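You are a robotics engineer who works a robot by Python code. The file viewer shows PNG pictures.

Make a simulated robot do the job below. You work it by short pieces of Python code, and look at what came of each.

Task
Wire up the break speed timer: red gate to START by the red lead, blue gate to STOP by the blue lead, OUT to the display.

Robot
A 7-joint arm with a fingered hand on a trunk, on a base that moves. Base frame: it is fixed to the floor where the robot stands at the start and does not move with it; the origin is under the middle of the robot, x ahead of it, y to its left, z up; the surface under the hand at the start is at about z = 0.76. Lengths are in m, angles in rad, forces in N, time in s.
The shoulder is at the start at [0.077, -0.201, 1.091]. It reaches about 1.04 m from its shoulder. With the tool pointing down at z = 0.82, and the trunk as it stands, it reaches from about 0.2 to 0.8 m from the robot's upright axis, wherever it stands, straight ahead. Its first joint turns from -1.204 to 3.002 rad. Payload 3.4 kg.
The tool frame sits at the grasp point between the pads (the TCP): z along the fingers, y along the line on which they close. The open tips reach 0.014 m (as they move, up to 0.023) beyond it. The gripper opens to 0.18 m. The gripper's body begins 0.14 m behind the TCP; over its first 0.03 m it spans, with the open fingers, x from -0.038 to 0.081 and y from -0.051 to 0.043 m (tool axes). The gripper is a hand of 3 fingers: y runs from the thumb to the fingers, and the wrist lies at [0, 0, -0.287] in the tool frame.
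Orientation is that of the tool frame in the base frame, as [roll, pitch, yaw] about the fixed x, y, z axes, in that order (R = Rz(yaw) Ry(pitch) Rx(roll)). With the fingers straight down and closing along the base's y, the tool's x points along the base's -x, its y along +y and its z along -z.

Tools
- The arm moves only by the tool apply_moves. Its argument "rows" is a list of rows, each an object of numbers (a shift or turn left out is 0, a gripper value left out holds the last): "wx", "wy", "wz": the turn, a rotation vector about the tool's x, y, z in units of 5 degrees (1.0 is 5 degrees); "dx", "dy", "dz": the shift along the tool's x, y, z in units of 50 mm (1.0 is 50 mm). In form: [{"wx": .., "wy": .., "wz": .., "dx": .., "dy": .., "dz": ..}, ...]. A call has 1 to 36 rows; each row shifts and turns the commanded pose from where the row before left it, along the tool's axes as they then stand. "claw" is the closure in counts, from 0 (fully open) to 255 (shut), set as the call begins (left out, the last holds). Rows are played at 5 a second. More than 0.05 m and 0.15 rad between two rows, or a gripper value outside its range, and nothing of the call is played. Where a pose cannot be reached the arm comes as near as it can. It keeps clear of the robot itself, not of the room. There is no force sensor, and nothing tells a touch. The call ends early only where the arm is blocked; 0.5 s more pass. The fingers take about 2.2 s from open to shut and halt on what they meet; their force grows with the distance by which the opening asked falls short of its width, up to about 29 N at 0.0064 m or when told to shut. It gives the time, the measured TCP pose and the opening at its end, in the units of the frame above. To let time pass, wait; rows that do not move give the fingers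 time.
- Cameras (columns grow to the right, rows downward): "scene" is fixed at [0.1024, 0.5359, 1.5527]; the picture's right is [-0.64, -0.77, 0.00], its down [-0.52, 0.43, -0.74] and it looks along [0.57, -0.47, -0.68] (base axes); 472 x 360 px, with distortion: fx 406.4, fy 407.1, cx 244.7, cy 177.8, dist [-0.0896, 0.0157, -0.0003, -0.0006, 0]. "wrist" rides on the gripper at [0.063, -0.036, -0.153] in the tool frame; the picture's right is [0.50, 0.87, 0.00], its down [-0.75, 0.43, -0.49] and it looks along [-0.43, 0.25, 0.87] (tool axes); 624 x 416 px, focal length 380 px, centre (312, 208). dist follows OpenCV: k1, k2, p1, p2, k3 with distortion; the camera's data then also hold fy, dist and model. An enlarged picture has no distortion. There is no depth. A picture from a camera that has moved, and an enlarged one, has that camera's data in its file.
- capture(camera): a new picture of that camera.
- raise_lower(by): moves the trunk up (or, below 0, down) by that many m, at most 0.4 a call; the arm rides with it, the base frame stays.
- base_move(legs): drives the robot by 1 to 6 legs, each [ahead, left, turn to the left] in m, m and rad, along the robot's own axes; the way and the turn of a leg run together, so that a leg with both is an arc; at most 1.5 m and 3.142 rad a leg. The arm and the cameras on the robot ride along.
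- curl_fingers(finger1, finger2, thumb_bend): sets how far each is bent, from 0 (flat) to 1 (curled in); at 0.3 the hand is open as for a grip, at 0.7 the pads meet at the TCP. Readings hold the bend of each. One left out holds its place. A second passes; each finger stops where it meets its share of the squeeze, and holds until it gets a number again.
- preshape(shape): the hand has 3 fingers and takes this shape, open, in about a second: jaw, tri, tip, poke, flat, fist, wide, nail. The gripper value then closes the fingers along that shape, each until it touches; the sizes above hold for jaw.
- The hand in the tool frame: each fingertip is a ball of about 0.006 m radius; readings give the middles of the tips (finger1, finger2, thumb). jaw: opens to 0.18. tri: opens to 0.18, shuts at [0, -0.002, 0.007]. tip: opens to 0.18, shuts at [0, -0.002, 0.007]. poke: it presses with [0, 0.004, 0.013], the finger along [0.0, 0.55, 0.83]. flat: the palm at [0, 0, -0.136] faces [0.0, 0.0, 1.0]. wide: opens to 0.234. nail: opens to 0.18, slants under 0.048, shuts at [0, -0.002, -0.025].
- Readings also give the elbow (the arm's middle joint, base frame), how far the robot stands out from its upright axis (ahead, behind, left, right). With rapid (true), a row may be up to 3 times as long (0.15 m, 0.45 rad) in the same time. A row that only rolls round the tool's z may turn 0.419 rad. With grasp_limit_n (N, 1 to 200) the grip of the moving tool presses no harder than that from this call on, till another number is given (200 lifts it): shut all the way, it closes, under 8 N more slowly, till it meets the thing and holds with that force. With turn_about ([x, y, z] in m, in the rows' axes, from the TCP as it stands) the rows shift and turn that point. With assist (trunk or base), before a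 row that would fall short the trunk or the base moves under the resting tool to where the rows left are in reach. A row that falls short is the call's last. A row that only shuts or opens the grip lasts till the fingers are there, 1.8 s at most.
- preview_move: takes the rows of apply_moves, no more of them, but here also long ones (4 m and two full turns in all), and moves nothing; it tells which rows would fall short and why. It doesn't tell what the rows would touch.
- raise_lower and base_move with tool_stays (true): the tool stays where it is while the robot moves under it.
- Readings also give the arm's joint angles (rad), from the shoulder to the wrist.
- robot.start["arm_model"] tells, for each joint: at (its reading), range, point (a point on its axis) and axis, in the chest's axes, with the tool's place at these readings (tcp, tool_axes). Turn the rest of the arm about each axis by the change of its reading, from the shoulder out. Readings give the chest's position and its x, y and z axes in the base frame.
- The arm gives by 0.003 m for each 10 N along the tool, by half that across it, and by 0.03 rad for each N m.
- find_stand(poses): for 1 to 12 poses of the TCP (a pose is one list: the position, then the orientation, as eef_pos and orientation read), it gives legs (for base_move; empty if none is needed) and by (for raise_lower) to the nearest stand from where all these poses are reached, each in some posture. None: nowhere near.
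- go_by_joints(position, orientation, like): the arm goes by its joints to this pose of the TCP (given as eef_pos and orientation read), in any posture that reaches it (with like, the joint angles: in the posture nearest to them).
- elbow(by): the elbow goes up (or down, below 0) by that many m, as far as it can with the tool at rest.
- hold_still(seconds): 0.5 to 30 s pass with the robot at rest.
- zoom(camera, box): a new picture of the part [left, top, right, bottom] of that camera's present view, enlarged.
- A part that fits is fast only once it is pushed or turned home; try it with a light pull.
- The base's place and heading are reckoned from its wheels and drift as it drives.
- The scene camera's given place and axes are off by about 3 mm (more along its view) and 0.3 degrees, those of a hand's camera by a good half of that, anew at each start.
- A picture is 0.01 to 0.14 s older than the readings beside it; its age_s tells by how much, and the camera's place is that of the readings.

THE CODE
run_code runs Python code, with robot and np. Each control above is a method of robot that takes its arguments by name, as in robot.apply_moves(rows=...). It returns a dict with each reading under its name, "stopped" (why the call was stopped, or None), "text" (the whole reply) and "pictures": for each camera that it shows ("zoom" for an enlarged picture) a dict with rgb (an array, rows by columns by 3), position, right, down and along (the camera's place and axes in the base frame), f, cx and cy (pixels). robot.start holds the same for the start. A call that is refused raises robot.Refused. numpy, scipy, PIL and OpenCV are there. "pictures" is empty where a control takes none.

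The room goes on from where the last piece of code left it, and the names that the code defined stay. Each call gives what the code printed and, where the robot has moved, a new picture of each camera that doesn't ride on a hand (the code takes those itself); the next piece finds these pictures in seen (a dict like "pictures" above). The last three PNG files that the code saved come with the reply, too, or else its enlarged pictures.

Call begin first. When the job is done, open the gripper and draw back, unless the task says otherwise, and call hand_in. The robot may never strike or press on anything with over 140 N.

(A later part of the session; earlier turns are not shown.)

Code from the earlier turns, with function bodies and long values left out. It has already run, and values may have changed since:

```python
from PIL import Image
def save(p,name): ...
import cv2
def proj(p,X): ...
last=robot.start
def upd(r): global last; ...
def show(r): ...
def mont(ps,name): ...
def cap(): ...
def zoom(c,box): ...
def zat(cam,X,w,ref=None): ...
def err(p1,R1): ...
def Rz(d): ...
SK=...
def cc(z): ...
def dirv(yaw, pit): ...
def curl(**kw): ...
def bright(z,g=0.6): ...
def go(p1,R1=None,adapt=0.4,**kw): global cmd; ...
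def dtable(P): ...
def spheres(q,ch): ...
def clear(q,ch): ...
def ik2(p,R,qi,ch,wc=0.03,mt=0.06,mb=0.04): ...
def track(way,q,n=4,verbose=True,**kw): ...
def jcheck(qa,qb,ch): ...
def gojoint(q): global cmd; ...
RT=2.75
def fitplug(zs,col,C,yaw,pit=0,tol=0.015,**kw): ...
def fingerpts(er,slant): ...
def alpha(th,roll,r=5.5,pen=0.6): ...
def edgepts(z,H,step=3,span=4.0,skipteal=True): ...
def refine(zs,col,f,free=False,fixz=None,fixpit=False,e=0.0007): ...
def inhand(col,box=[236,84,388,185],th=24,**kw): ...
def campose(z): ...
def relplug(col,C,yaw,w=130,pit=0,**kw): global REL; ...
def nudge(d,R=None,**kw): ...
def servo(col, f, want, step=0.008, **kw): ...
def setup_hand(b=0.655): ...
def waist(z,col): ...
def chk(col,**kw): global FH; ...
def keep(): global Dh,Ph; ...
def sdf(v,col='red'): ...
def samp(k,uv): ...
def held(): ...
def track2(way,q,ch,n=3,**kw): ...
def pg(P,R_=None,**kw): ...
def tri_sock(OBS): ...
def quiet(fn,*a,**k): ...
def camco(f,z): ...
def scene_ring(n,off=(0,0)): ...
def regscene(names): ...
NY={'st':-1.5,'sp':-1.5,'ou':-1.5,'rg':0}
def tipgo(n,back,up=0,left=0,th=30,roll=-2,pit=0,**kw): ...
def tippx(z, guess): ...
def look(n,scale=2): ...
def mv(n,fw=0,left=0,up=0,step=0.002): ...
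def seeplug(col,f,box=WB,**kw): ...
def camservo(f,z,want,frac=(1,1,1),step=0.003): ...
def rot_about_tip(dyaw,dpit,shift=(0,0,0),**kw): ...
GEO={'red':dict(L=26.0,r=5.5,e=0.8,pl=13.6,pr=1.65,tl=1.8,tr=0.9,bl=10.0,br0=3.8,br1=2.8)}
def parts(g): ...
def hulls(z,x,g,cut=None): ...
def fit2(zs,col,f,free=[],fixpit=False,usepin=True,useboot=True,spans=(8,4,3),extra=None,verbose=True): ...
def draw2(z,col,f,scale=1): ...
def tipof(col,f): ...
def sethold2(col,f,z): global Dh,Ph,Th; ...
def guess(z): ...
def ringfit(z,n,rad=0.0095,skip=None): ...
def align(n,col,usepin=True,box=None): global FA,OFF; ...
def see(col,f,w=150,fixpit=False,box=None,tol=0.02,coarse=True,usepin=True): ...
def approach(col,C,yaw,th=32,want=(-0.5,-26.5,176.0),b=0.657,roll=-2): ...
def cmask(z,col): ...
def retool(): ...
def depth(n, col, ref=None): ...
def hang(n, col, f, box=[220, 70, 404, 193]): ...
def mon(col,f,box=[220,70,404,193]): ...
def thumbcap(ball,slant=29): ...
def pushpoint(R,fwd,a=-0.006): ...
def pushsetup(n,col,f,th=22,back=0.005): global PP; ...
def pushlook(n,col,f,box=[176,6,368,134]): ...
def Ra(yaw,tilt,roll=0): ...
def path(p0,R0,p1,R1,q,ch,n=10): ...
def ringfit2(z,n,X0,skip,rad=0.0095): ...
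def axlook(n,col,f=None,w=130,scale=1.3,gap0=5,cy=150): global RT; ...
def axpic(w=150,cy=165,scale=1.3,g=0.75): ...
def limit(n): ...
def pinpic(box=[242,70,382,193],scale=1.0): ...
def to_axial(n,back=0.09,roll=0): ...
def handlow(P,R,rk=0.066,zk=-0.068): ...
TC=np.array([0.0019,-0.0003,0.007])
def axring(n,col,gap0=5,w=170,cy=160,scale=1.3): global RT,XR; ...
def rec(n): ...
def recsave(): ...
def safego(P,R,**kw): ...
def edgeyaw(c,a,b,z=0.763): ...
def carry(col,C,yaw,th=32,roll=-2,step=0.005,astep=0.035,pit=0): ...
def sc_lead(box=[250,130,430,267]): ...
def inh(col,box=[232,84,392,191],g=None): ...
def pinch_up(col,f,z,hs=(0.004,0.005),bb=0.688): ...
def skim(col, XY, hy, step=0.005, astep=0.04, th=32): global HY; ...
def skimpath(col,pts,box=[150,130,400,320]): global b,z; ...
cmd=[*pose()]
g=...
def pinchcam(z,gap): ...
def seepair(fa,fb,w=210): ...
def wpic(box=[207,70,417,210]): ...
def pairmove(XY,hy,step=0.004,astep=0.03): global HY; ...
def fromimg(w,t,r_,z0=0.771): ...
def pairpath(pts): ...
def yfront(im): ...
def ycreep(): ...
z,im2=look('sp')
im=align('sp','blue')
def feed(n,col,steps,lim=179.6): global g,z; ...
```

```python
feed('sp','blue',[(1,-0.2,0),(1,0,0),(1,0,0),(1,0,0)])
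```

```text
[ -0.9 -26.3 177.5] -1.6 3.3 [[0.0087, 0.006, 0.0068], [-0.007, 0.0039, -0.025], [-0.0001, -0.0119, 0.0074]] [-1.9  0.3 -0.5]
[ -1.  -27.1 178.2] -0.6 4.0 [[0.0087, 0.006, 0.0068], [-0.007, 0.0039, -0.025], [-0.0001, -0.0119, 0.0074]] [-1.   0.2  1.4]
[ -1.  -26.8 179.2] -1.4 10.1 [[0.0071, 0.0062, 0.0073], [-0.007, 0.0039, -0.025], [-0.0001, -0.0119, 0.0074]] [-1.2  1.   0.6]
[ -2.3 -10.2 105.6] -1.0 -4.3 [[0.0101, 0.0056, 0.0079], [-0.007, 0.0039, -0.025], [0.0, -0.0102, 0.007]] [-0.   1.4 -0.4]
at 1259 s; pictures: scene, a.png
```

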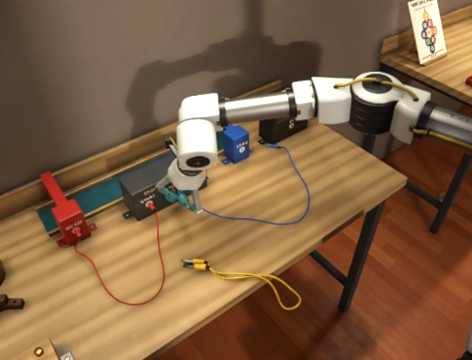

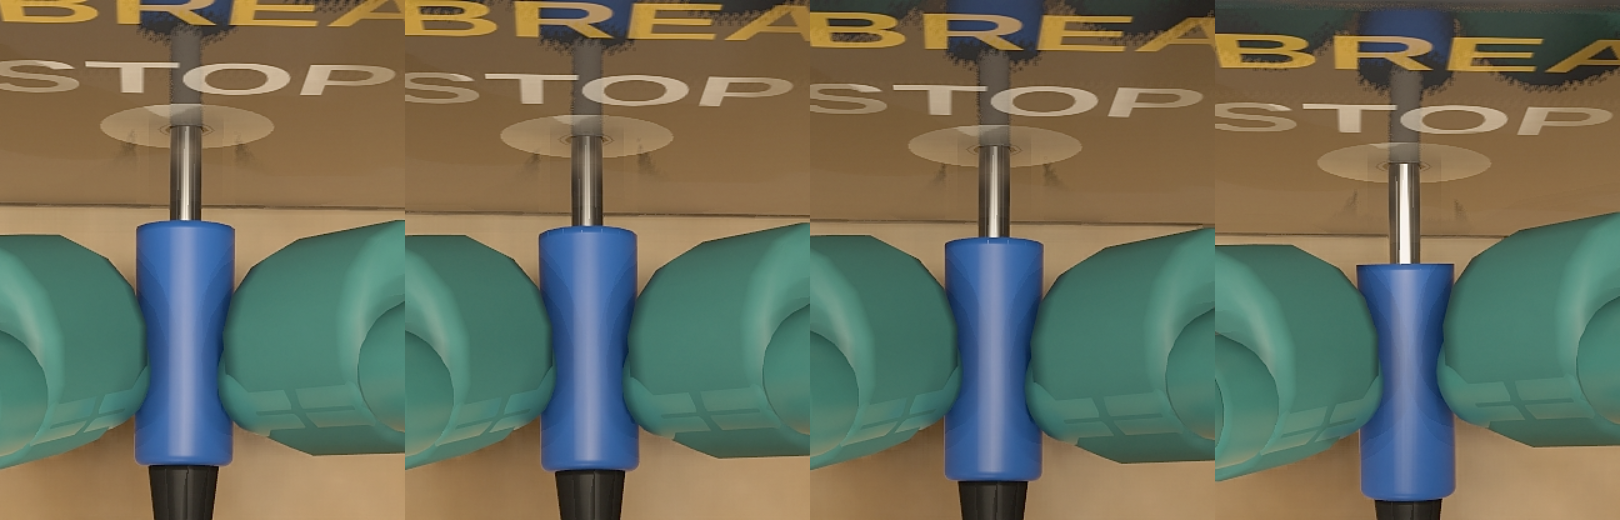

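```python
quiet(curl,finger1=0.657,thumb_bend=0.657);upd(robot.hold_still(seconds=0.7))
h=(SK['sp']-dirv(-1.5,11)*0.0238,-1.5,11)
h,z,im0=mon('blue',h)
camservo(h,z,[-0.5,-27.5,177]);upd(robot.hold_still(seconds=0.5))
h,z,im1=mon('blue',h)
camservo(h,z,[-0.5,-27.5,173.2]);upd(robot.hold_still(seconds=0.5))
h,z,im2=mon('blue',h)
mont([im0,im1,im2,zat('scene',h[0],70)],'a.png')
```

```text
1260.9 cam [ -0.5 -22.8 181.8] yaw -0.6 pit 10.7 at [0.7947 0.1864 0.8029] gap 17.6 err [-0.   1.2 -0.4] waist (0, 51, 9, 394)
  move [-4.8 -0.1 -4.7]
1262.4 cam [ -1.3 -28.2 177.7] yaw -0.7 pit 9.7 at [0.7937 0.187  0.8033] gap 17.6 err [-0.4 -0.2  0.8] waist (75, 334, 167, 356)
  move [ 0.6  0.6 -4.5]
1263.7 cam [  0.3 -27.6 173.8] yaw -0.7 pit 9.6 at [0.7936 0.1865 0.8031] gap 17.6 err [0.6 0.2 1.1] waist (78, 305, 164, 359)
at 1264 s; pictures: scene, a.png
```

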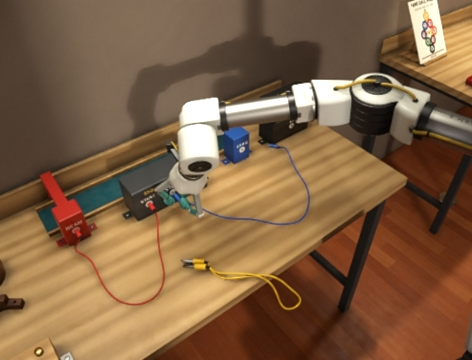

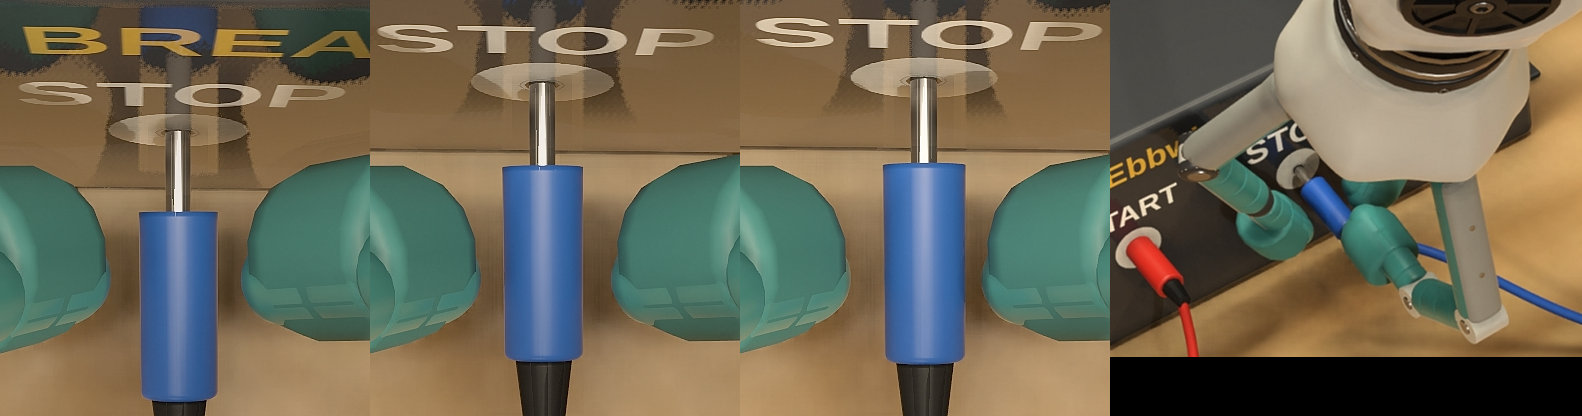

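```python
camservo(h,z,[-0.3,-27.5,173.2]);limit(10);sethold2('blue',h,z)
quiet(curl,finger1=0.692,thumb_bend=0.692);upd(robot.hold_still(seconds=0.5))
h,z,im0=mon('blue',h);ims=[im0]
if abs(camco(h,z)[2]-173.5)<2.5:
    sethold2('blue',h,z)
    rot_about_tip(-1.5-h[1],-min(h[2],11)+1,shift=dirv(-1.5,0)*0.0015);upd(robot.hold_still(seconds=0.5))
    h,z,im=mon('blue',guess(z));ims.append(im)
    mv('sp',1.5);h,z,im=mon('blue',h);ims.append(im)
mont(ims,'a.png')
```

```text
move [ 0.1 -0.6 -0.6]
1266.3 cam [  0.6 -26.3 171.5] yaw 2.8 pit 12.3 at [0.7925 0.1851 0.8029] gap 5.5 err [-0.1  0.2 -0.4] waist (69, 275, 173, 366)
1268.6 cam [  0.8 -25.8 171.4] yaw -1.2 pit 2.8 at [0.7931 0.1865 0.8092] gap 6.0 err [ 0.7 -0.3 -0.2] waist (68, 271, 176, 369)
1269.7 cam [  1.  -25.4 172.2] yaw -1.4 pit -0.8 at [0.7946 0.1886 0.8082] gap 5.3 err [0.6 1.3 0.1] waist (68, 292, 179, 372)
at 1270 s; pictures: scene, a.png
```

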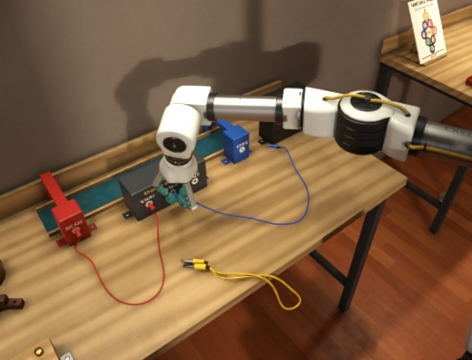

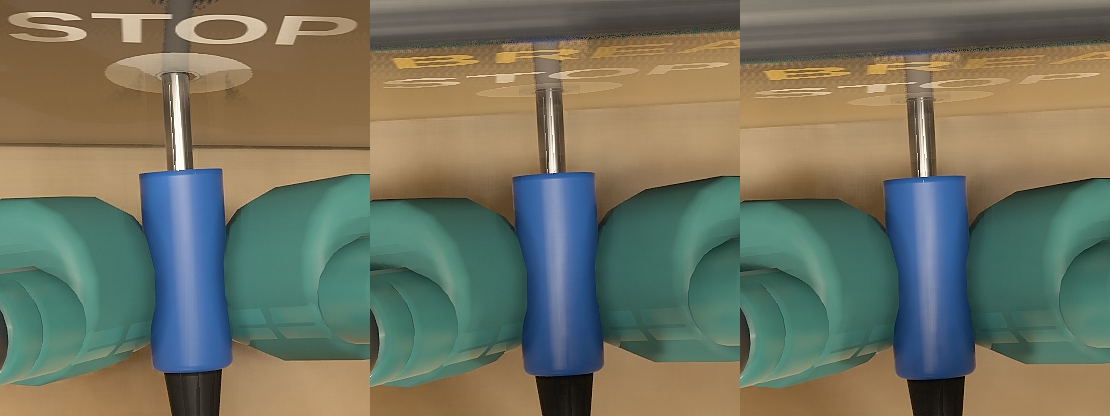

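```python
ims=[]
for s in (1.5,1.5,1.5,1.2):
    mv('sp',s);h,z,im=mon('blue',h);ims.append(im)
    if abs(camco(h,z)[2]-173)>4.5: print('stop');break
mont(ims,'a.png')
```

```text
1270.8 cam [  1.2 -25.1 172.2] yaw -1.8 pit -0.3 at [0.7945 0.1876 0.8075] gap 5.3 err [ 0.4  0.8 -0.2] waist (68, 291, 182, 375)
1271.7 cam [  1.3 -24.8 172. ] yaw -2.8 pit -1.4 at [0.7955 0.1876 0.8083] gap 5.3 err [-1.2  1.7 -0. ] waist (68, 271, 183, 377)
1272.7 cam [  1.3 -24.9 172.2] yaw -2.0 pit -1.5 at [0.7983 0.1867 0.8074] gap 6.0 err [-0.1  1.3 -0.3] waist (68, 274, 183, 376)
1273.7 cam [  1.6 -24.4 172.2] yaw -3.3 pit -0.9 at [0.7988 0.1873 0.8096] gap 6.5 err [0.7 1.7 0.2] waist (69, 272, 186, 380)
at 1274 s; pictures: scene, a.png
```

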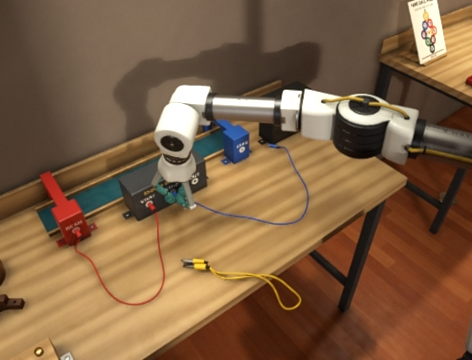

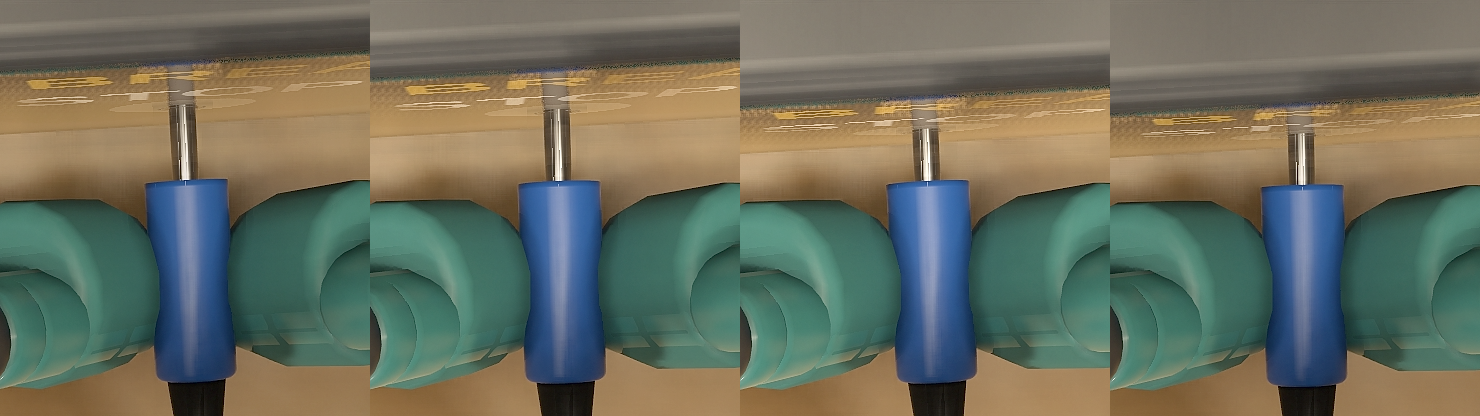

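```python
mv('sp',-1.2)
quiet(curl,finger1=0.66,thumb_bend=0.66);upd(robot.hold_still(seconds=0.5))
h,z,im=mon('blue',h)
mv('sp',-4,0,20,step=0.006);mv('sp',-40,0,50,step=0.02)
to_axial('sp')
go(SK['sp']+[-0.075,0.002,0.055],Ra(-1.5,15,0),step=0.015,quiet=True);upd(robot.hold_still(seconds=0.5))
c=cap();mont([im,zat('scene',SK['sp']-[0.06,0,0.01],110)],'a.png');save(c,'b.png');ycreep();show(last)
```

```text
1277.0 cam [  0.2 -25.5 174.2] yaw -1.1 pit 1.4 at [0.7977 0.1857 0.8061] gap 14.9 err [-0.4 -0.4  0.4] waist (75, 349, 183, 372)
every row is in reach
at [0.7265 0.1884 0.9208] err mm [-1.4  0.3  0.8] deg [ 0.17 -0.06 -0.  ] w 0.0119
{'time_s': 1290.9, 'eef_pos': [0.7264, 0.1882, 0.9206], 'orientation': [-1.884, 0.001, -1.597], 'width': 0.0347, 'bend': [0.62, 0.62, 0.62], 'fingertips': [[0.0215, 0.0117, 0.0066], [-0.0214, 0.0124, 0.0074], [-0.0004, -0.0242, 0.0071]], 'joint angles': [1.864, -0.106, -1.88, 1.602, -2.663, 1.564, 1.913]}
every row is in reach
fingertips at the last pose, as now bent (base frame): [[0.803, 0.165, 0.794], [0.804, 0.207, 0.794], [0.811, 0.186, 0.83]]
yellow shift px (3/mm) [  -3.     7.8 -558. ] after 108.3
{'time_s': 1292.8, 'eef_pos': [0.7429, 0.1884, 0.8629], 'orientation': [-1.837, -0.005, -1.599], 'width': 0.0347, 'bend': [0.62, 0.62, 0.62], 'fingertips': [[0.0215, 0.0117, 0.0066], [-0.0214, 0.0124, 0.0074], [-0.0004, -0.0242, 0.0071]], 'joint angles': [1.799, -0.18, -2.021, 1.501, -2.74, 1.52, 2.025]}
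at 1293 s; pictures: scene, a.png, b.png
```

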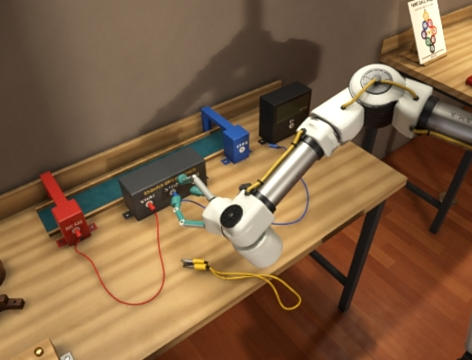

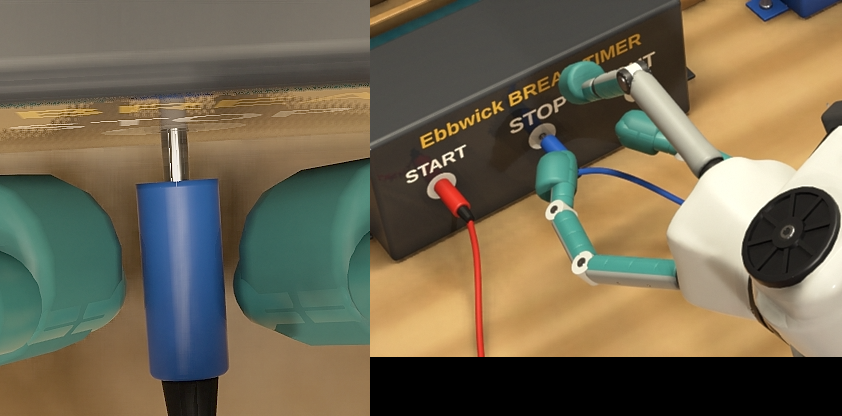

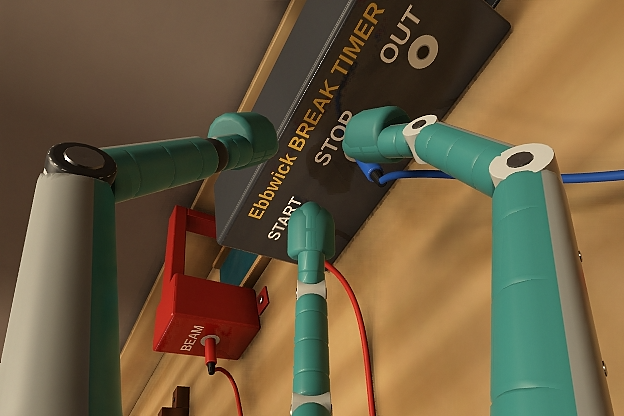

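```python
RA=Ra(-1.5,12,0);DS=np.array([-0.002,0,0])
go(SK['sp']+DS+[-0.036,0.001,0.027]-RA@TC,RA,step=0.008,astep=0.04);upd(robot.hold_still(seconds=0.5))
c=cap();print(proj(cc(c),SK['sp']))
def axring2(n,col,gap0=5):
    u,v=proj(cc(cap()),SK[n]);global RT,XR
    z=zoom('wrist',[u-85,v-45,u+85,v+68]);pz,Rz_=campose(z);T=pz+Rz_@TC
    def skip(X): return hulls(cc(z),np.r_[X-dirv(NY[n],1)*(GEO[col]['L']/2+gap0)/1000,NY[n]/1000,0.001],dict(GEO[col],r=GEO[col]['r']+0.8))[0]
    X=SK[n]+DS
    for it in range(2): X,circ,rs=ringfit2(z,n,X,skip(X))
    im=bright(z,0.75).copy();cv2.polylines(im,[np.round(circ*8).astype(np.int32)],True,(255,0,255),1,cv2.LINE_AA,3)
    RT=Rz(NY[n]).T@(X-T)*1000;XR=X
    print(last['time_s'],'ring-tips',np.round(RT,1),'ring',X,'res',round(rs,2),'lag',np.round(Rz(NY[n]).T@err(*cmd)[0]*1000,1));return im
im=axring2('sp','blue',7);mont([im,zat('scene',SK['sp']-[0.05,0,0.01],90)],'a.png');save(c,'b.png')
```

```text
at [0.7731 0.1877 0.8363] err mm [ 0.1 -1.2  0.1] deg [-0.05  0.22  0.06] w 0.0347
[339.3493 154.0794]
1294.9 ring-tips [ 33.2  -0.6 -28.2] ring [0.8143 0.1851 0.807 ] res 0.12 lag [ 0.1 -0.6 -0.2]
at 1295 s; pictures: scene, a.png, b.png
```

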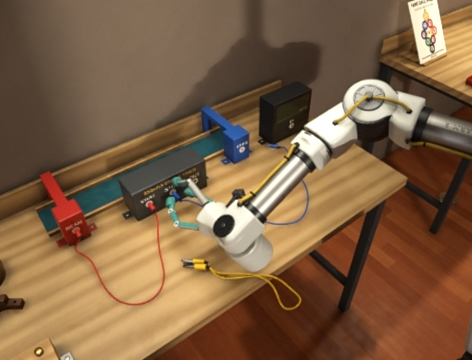

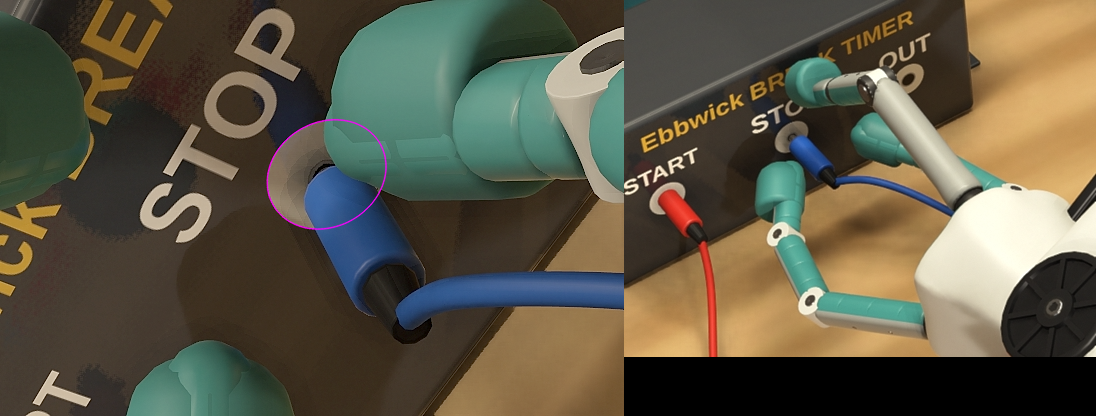

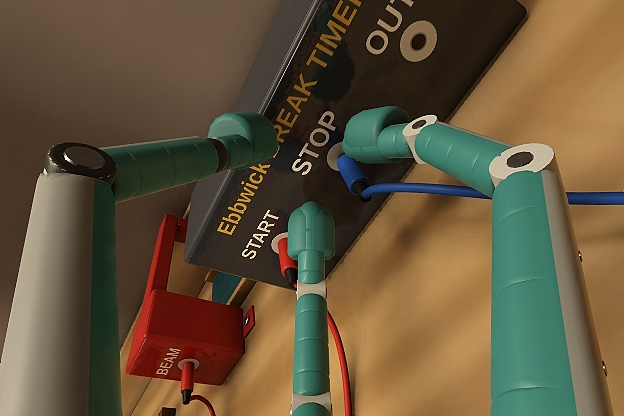

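```python
DS=XR-SK['sp']
mv('sp',RT[0]-28,RT[1],RT[2]/2,step=0.004);im0=axring2('sp','blue',7);s0=zat('scene',SK['sp']-[0.05,0,0.01],80)
mv('sp',RT[0]-25,RT[1],RT[2]+1.0,step=0.003);im1=axring('sp','blue',7,scale=1);s1=zat('scene',SK['sp']-[0.05,0,0.01],80)
mont([im0,im1],'a.png');mont([s0,s1],'b.png')
```

```text
1296.5 ring-tips [ 27.6  -0.2 -14.3] ring [0.8151 0.1845 0.8082] res 0.12 lag [-2.   0.1  0.6]
1298.5 ring-tips [25.  -0.4 -1.3] ring [0.8143 0.1842 0.8077] res 0.14 lag [ 0.9  1.5 -0.3] w 0.0347
at 1299 s; pictures: scene, a.png, b.png
```

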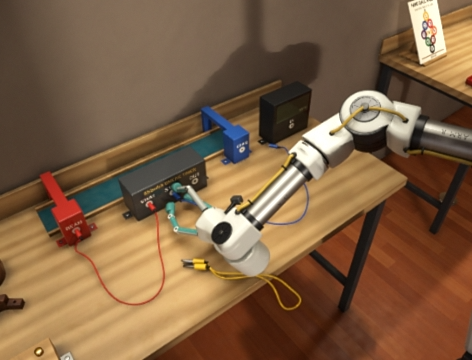

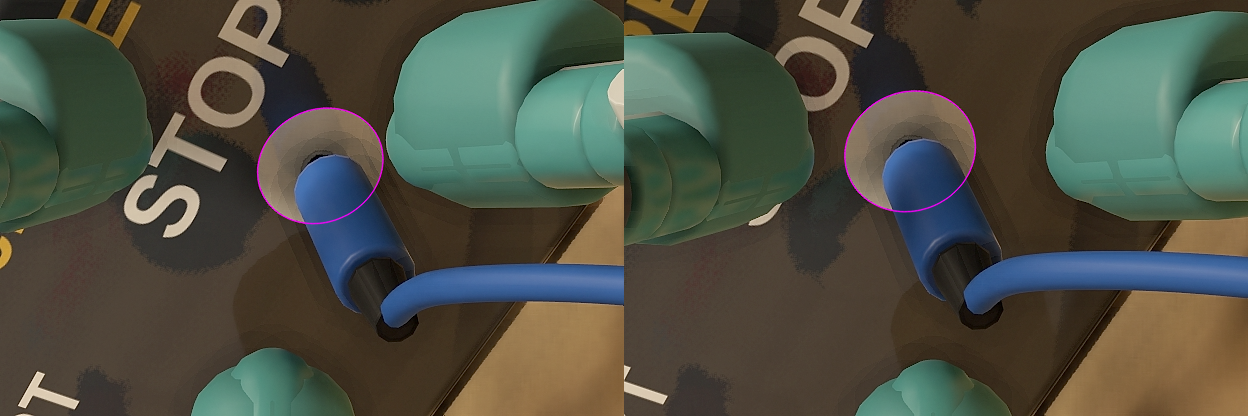

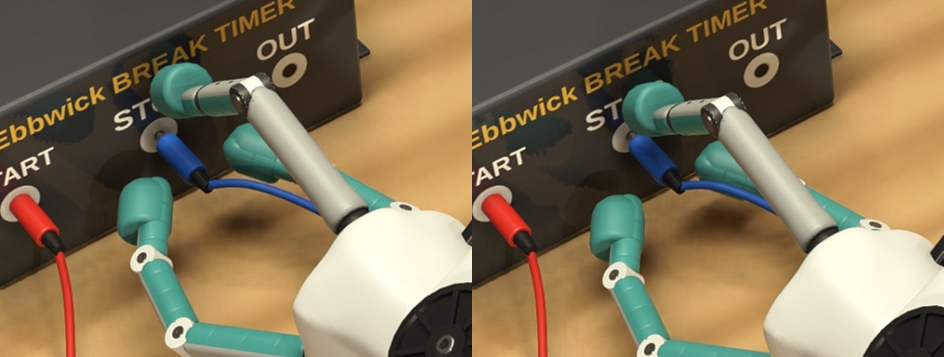

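```python
def axgrip():
    upd(robot.apply_moves(rows=[{}]*3,claw=232,grasp_limit_n=8));upd(robot.hold_still(seconds=0.5))
    upd(robot.apply_moves(rows=[{}]*3,claw=255,grasp_limit_n=8));upd(robot.hold_still(seconds=0.5));print(last['fingertips'],last['width'])
    upd(robot.apply_moves(rows=[{}]*3,claw=255,grasp_limit_n=20));upd(robot.hold_still(seconds=0.5))
axgrip();ims=[];sc=[];rec('sp')
for s in ((3,0,0.5),(3,0,0),(2.5,0,0)):
    mv('sp',*s);rec('sp')
recsave()
```

```text
[[0.0089, 0.004, 0.0068], [-0.0103, 0.0039, 0.0067], [-0.0003, -0.0061, 0.007]] 0.0047
1307.3 [[0.0085, 0.0004, 0.0076], [-0.0087, -0.0005, 0.0081], [0.0004, -0.0058, 0.0066]] 0.0005 at [-31.5  -0.4   1.9] lag [-1.4  0.8  2.3]
1308.8 [[0.0058, -0.0024, 0.0079], [-0.0065, -0.0008, 0.0069], [-0.0005, -0.0028, 0.0042]] 0.0001 at [-29.6  -0.    1.8] lag [-2.5  1.2  1.7]
1310.1 [[0.0058, -0.0024, 0.0079], [-0.0042, -0.0011, 0.0075], [-0.0005, -0.0028, 0.0042]] 0.0001 at [-25.1  -0.    1.5] lag [-1.   1.2  1.3]
1311.4 [[0.0054, -0.0017, 0.0081], [-0.0058, -0.0013, 0.0073], [-0.0005, -0.0028, 0.0042]] 0.0001 at [-23.5   0.2   1.5] lag [-1.8  1.5  1.4]
at 1311 s; pictures: scene, a.png
```

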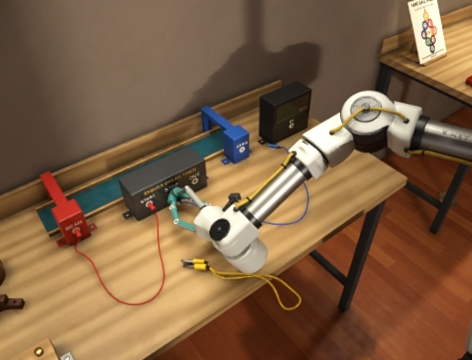

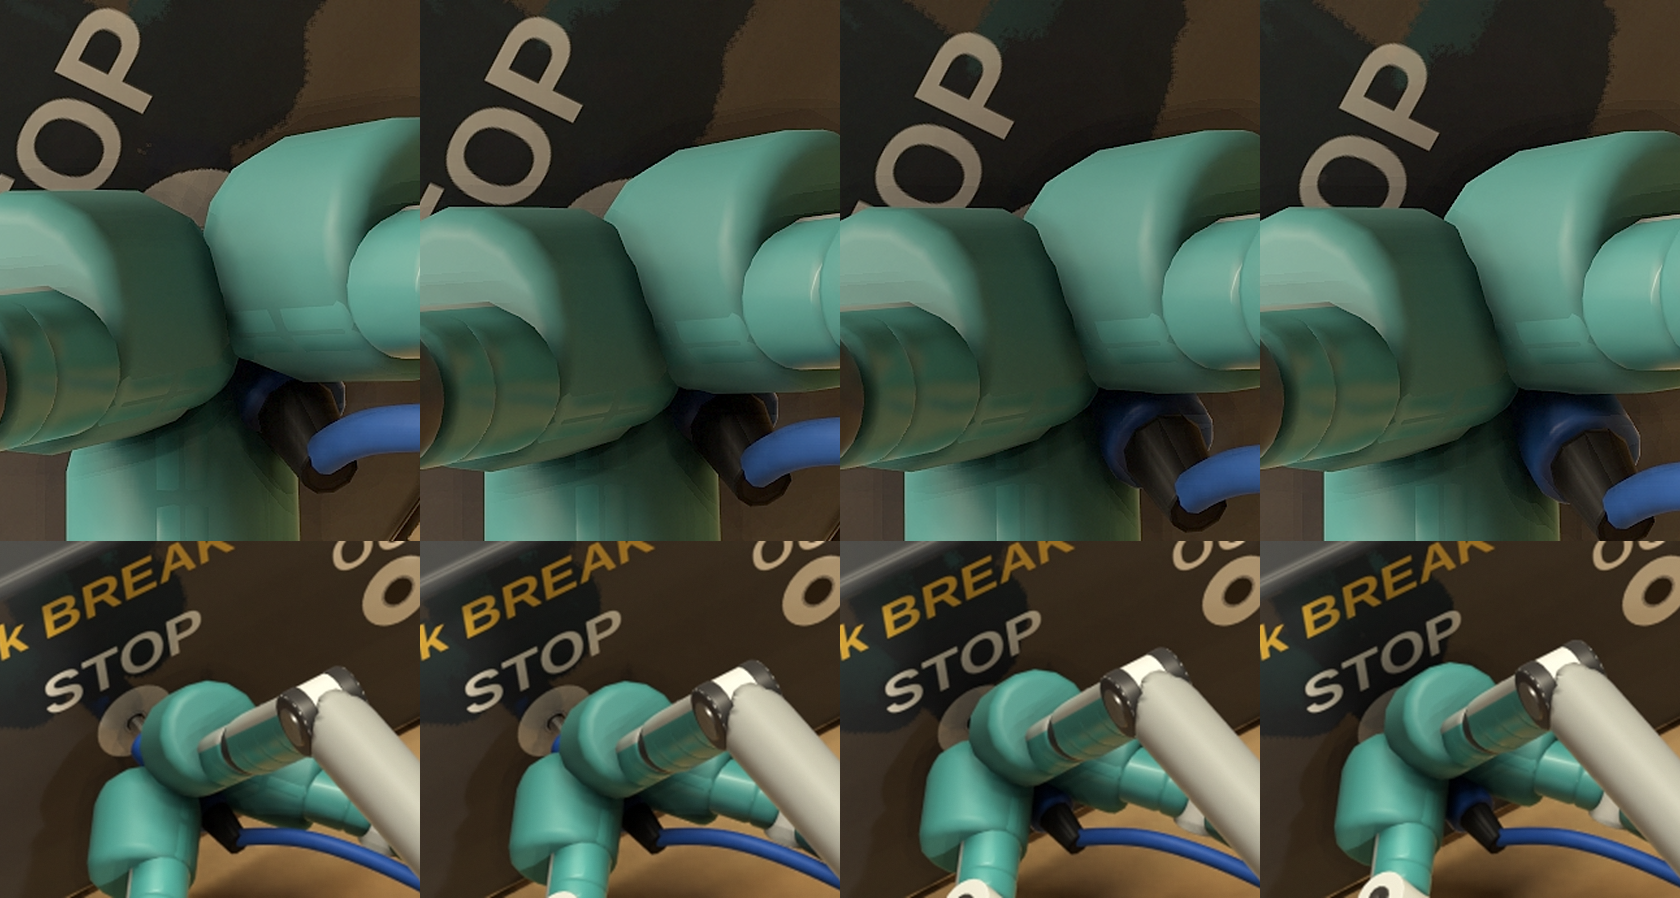

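```python
upd(robot.apply_moves(rows=[{}]*4,claw=205));upd(robot.hold_still(seconds=0.7));print(last['fingertips'])
mv('sp',-8,0,0,step=0.003)
im0=axring('sp','blue',8,scale=1.3)
mont([im0,zat('scene',SK['sp']-[0.02,0,0.003],50)],'a.png')
g,z,im=axlook('sp','blue',gap0=9,w=170,cy=160);Image.fromarray(im).save('b.png')
```

```text
[[0.0207, 0.0119, 0.0067], [-0.0206, 0.0111, 0.0062], [0.0005, -0.0238, 0.0075]]
1315.3 ring-tips [23.9 -0.9 -1.1] ring [0.8152 0.1843 0.8085] res 0.14 lag [ 0.2  1.4 -0.4] w 0.0352
1315.3 plug-tips [ 5.8 -0.8 -3.4] dyaw 1.1 pit 4.4 gap 5.1 ring-tips [23.9 -0.9 -1.1] lag [ 0.2  1.4 -0.4] w 0.0352
at 1315 s; pictures: scene, a.png, b.png
```

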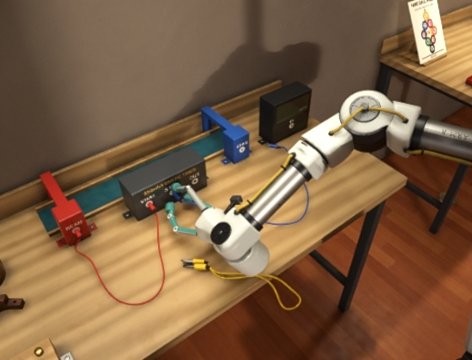

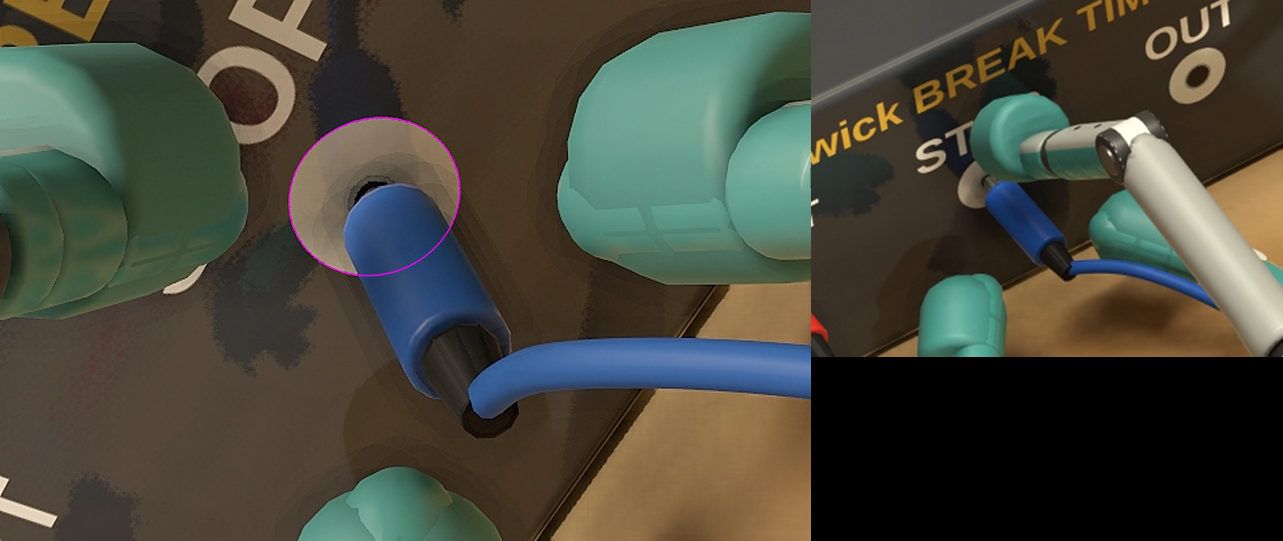

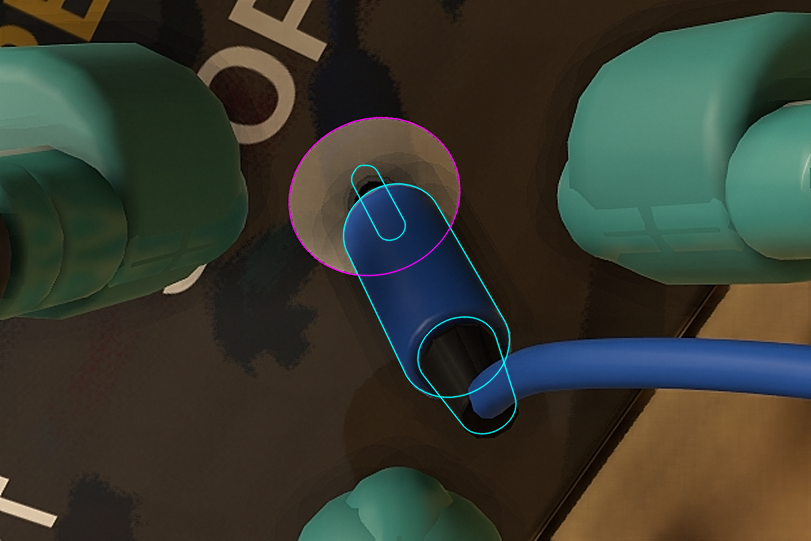

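```python
mv('sp',0,-0.8,-4.0)
g,z,im0=axlook('sp','blue',gap0=7,w=170,cy=160)
upd(robot.apply_moves(rows=[{}]*3,claw=232,grasp_limit_n=8));upd(robot.hold_still(seconds=0.5));z,im1=axpic(w=170,cy=160)
upd(robot.apply_moves(rows=[{}]*3,claw=255,grasp_limit_n=8));upd(robot.hold_still(seconds=0.5));print(last['fingertips'],last['width']);z,im2=axpic(w=170,cy=160)
mont([im0[:,150:650],im1[:,150:650],im2[:,150:650]],'a.png')
```

```text
1316.8 plug-tips [6.3 0.8 0.6] dyaw 1.3 pit 4.2 gap 5.0 ring-tips [24.3  0.6  2.8] lag [0.2 1.2 0.9] w 0.0352
[[0.008, 0.0048, 0.0071], [-0.0085, 0.0064, 0.0071], [-0.0001, -0.009, 0.0068]] 0.0067
at 1320 s; pictures: scene, a.png
```

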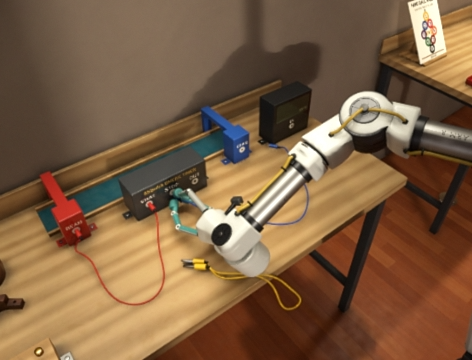

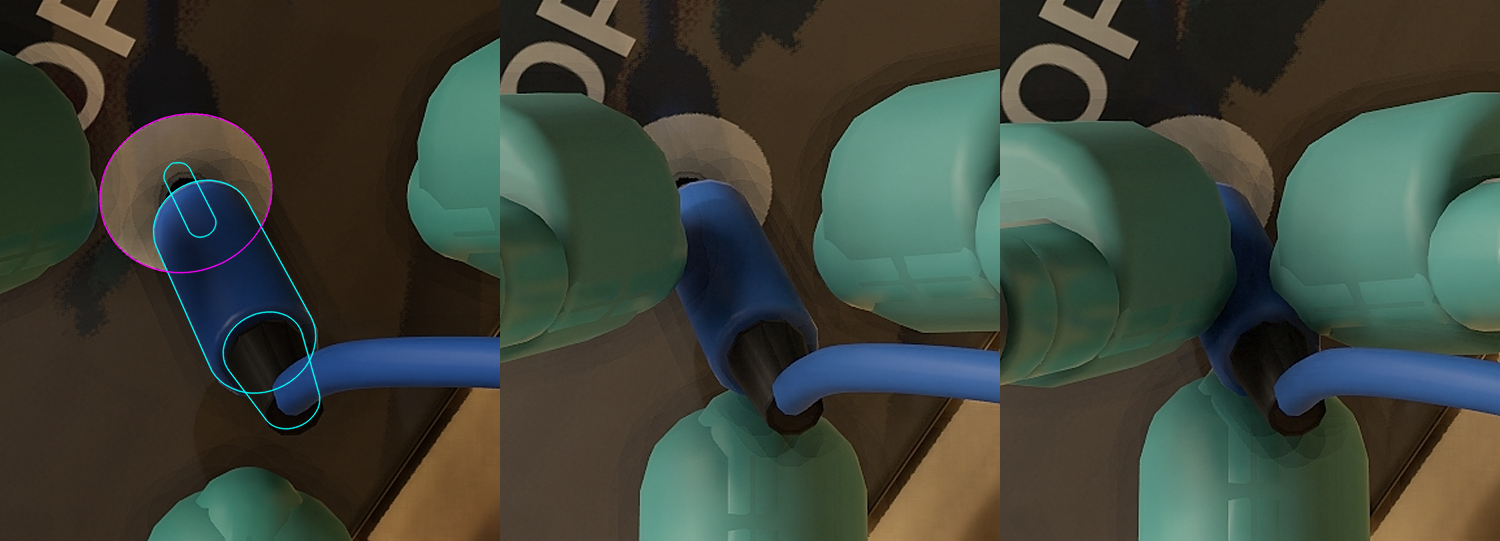

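```python
def splay():
    t=np.array(last['fingertips']);return min(t[0][1],t[1][1])<0.002
mv('sp',0.5,0.3,1.5)
upd(robot.apply_moves(rows=[{}]*3,claw=255,grasp_limit_n=16));upd(robot.hold_still(seconds=0.5))
ims=[];sc=[];rec('sp')
for s in ((3,0,0.5),(3,0,0.3),(2,0,0)):
    if splay(): print('splay');break
    mv('sp',*s);rec('sp')
recsave()
```

```text
1322.3 [[0.008, 0.0048, 0.0071], [-0.0085, 0.0064, 0.0071], [0.0005, -0.0077, 0.0075]] 0.0067 at [-29.5  -2.9  -3.2] lag [-0.4 -1.2 -0.8]
1323.8 [[0.0073, 0.0047, 0.0072], [-0.0085, 0.0064, 0.0071], [0.0001, -0.0071, 0.0058]] 0.0077 at [-29.2  -0.7  -2.5] lag [-3.1  1.1 -0.6]
1325.0 [[0.0073, 0.0047, 0.0072], [-0.0085, 0.0064, 0.0071], [0.0001, -0.0071, 0.0058]] 0.0076 at [-27.9  -0.5  -2.2] lag [-4.8  1.3 -0.6]
1326.0 [[0.0066, 0.005, 0.0065], [-0.0085, 0.0064, 0.0071], [0.0001, -0.0071, 0.0058]] 0.0082 at [-26.6   0.4  -2.1] lag [-5.4  2.2 -0.5]
at 1326 s; pictures: scene, a.png
```

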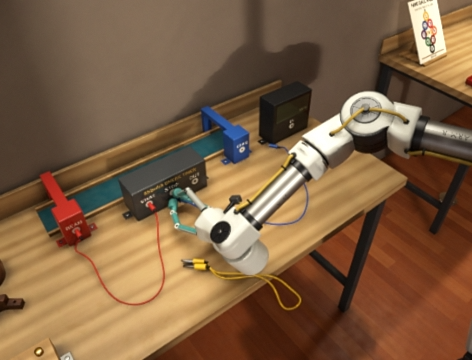

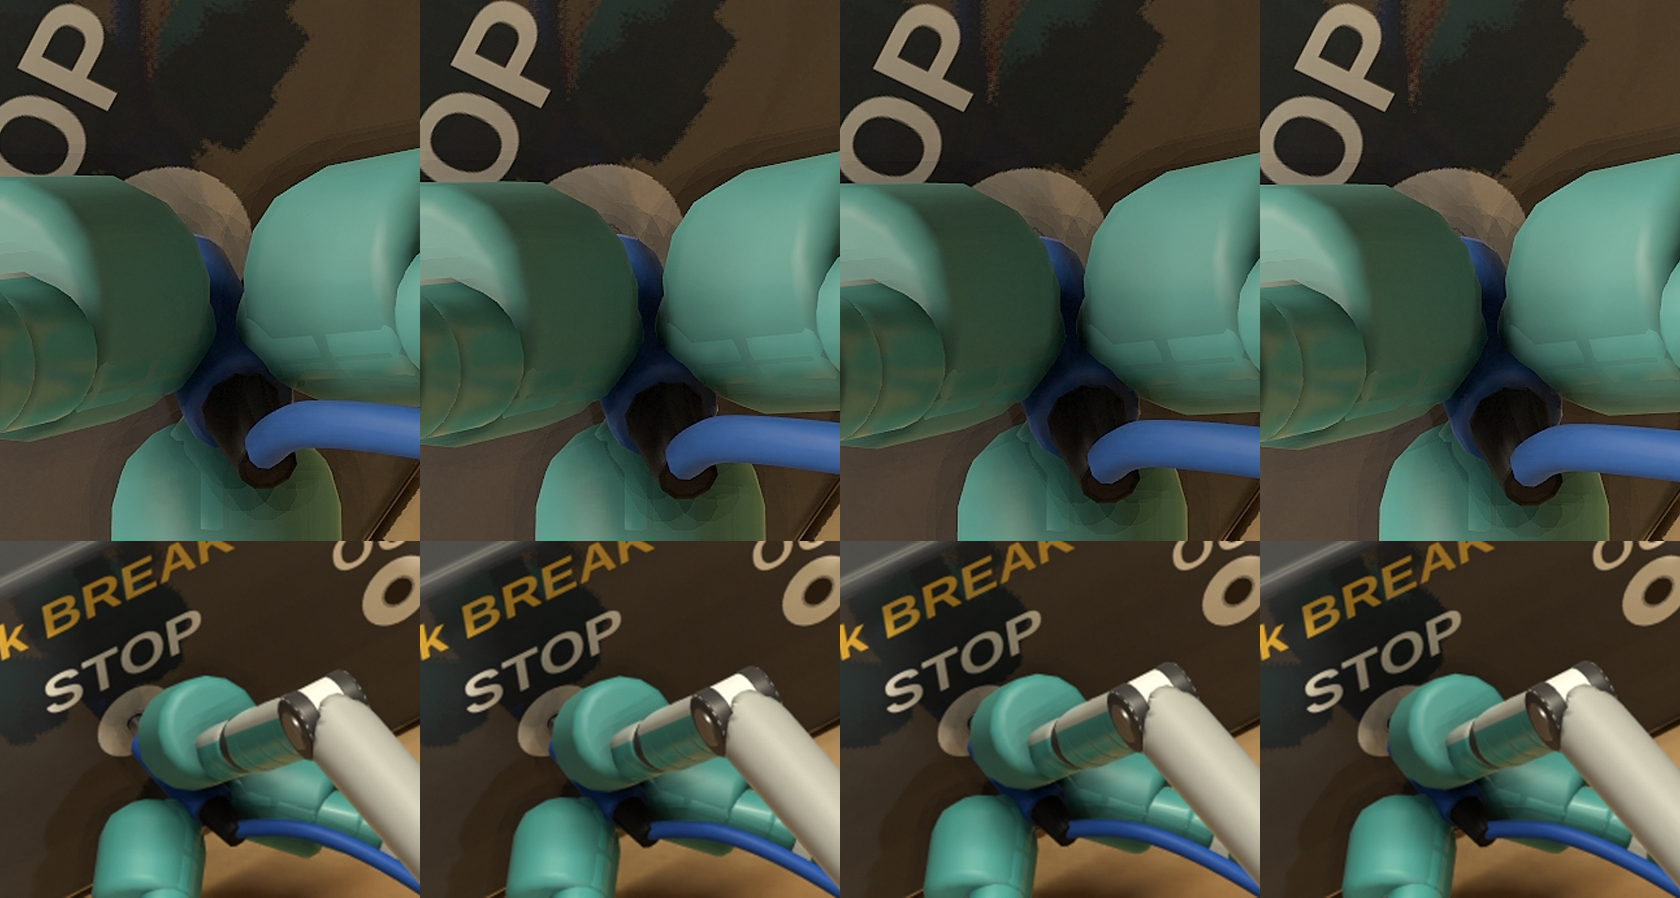

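```python
ims=[];sc=[]
for s in ((0,0,1.0),(0,0,1.0),(1.5,0,0.3)):
    if splay(): print('splay');break
    mv('sp',*s);rec('sp')
recsave()
```

```text
1326.9 [[0.0066, 0.005, 0.0065], [-0.0085, 0.0064, 0.0071], [0.0001, -0.0062, 0.0057]] 0.0081 at [-26.2   0.2  -1.6] lag [-5.  2. -1.]
1327.8 [[0.0066, 0.005, 0.0065], [-0.0086, 0.0068, 0.0068], [0.0001, -0.0062, 0.0057]] 0.0081 at [-25.5  -0.4  -1.6] lag [-4.4  1.4 -2. ]
1328.8 [[0.0066, 0.005, 0.0065], [-0.0086, 0.0068, 0.0068], [0.0001, -0.0062, 0.0057]] 0.0082 at [-25.4   0.8  -1.2] lag [-5.7  2.6 -1.9]
at 1329 s; pictures: scene, a.png
```

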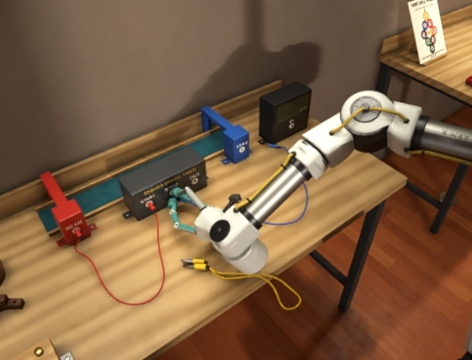

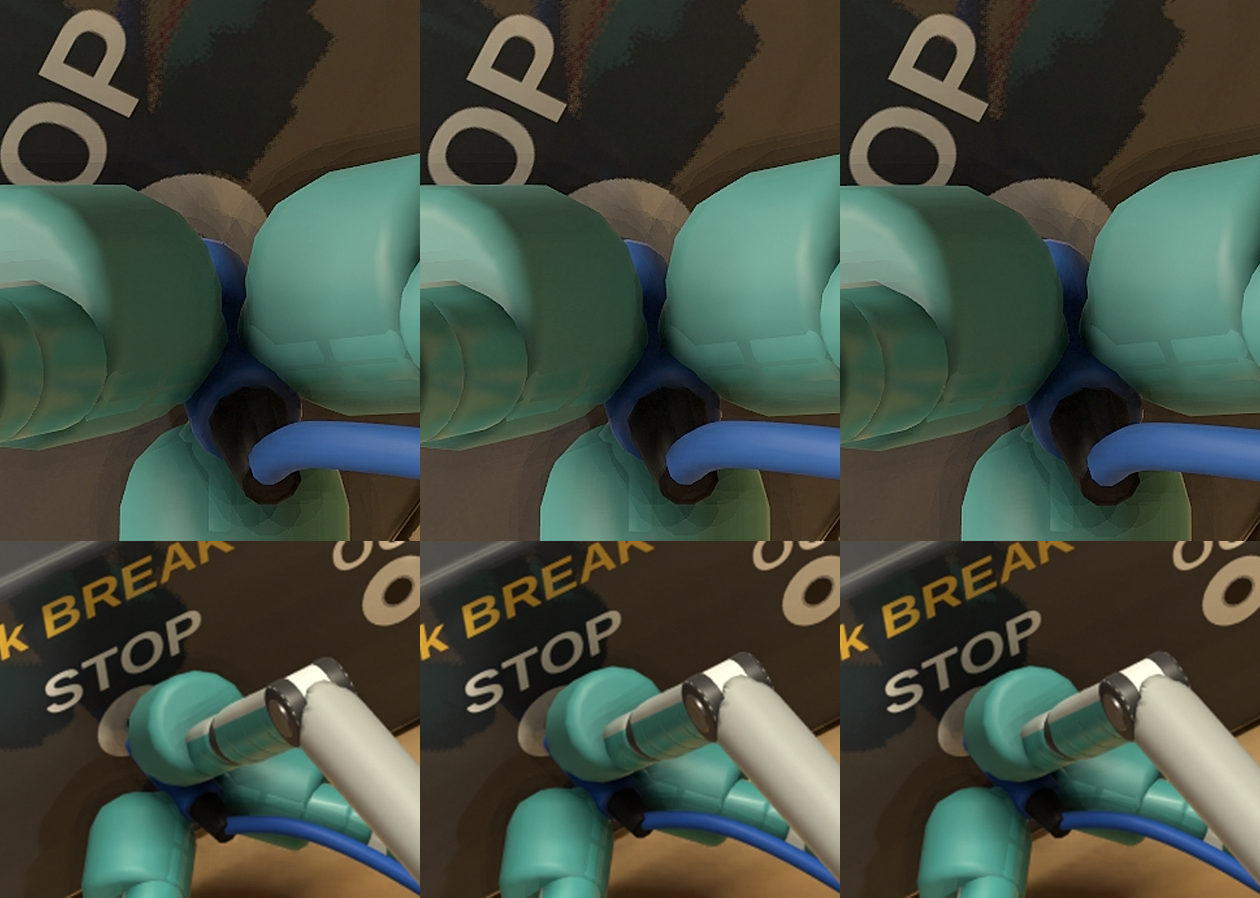

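```python
ims=[];sc=[]
for s in ((1.5,-0.5,0.4),(1.5,0,0),(1.5,0,0)):
    if splay(): print('splay');break
    mv('sp',*s);rec('sp')
    if err(*cmd)[0][0]<-0.008: break
recsave()
```

```text
!!! LARGE ERROR [-0.0067  0.0032 -0.0022] [0.0331 0.4152 0.1481]
1329.8 [[0.0066, 0.005, 0.0065], [-0.0086, 0.0068, 0.0068], [0.0001, -0.0062, 0.0057]] 0.0085 at [-24.3  -0.9  -0.6] lag [-6.2  1.5 -1.7]
1331.1 [[0.0066, 0.005, 0.0065], [-0.0079, 0.0065, 0.0073], [0.0001, -0.0062, 0.0057]] 0.0082 at [-20.5  -1.4  -0.6] lag [-3.9  0.9 -1.7]
1332.2 [[0.0081, 0.0052, 0.0066], [-0.0079, 0.0065, 0.0073], [0.0001, -0.0062, 0.0057]] 0.0083 at [-20.3  -1.3  -0.7] lag [-5.2  1.  -1.8]
at 1332 s; pictures: scene, a.png
```

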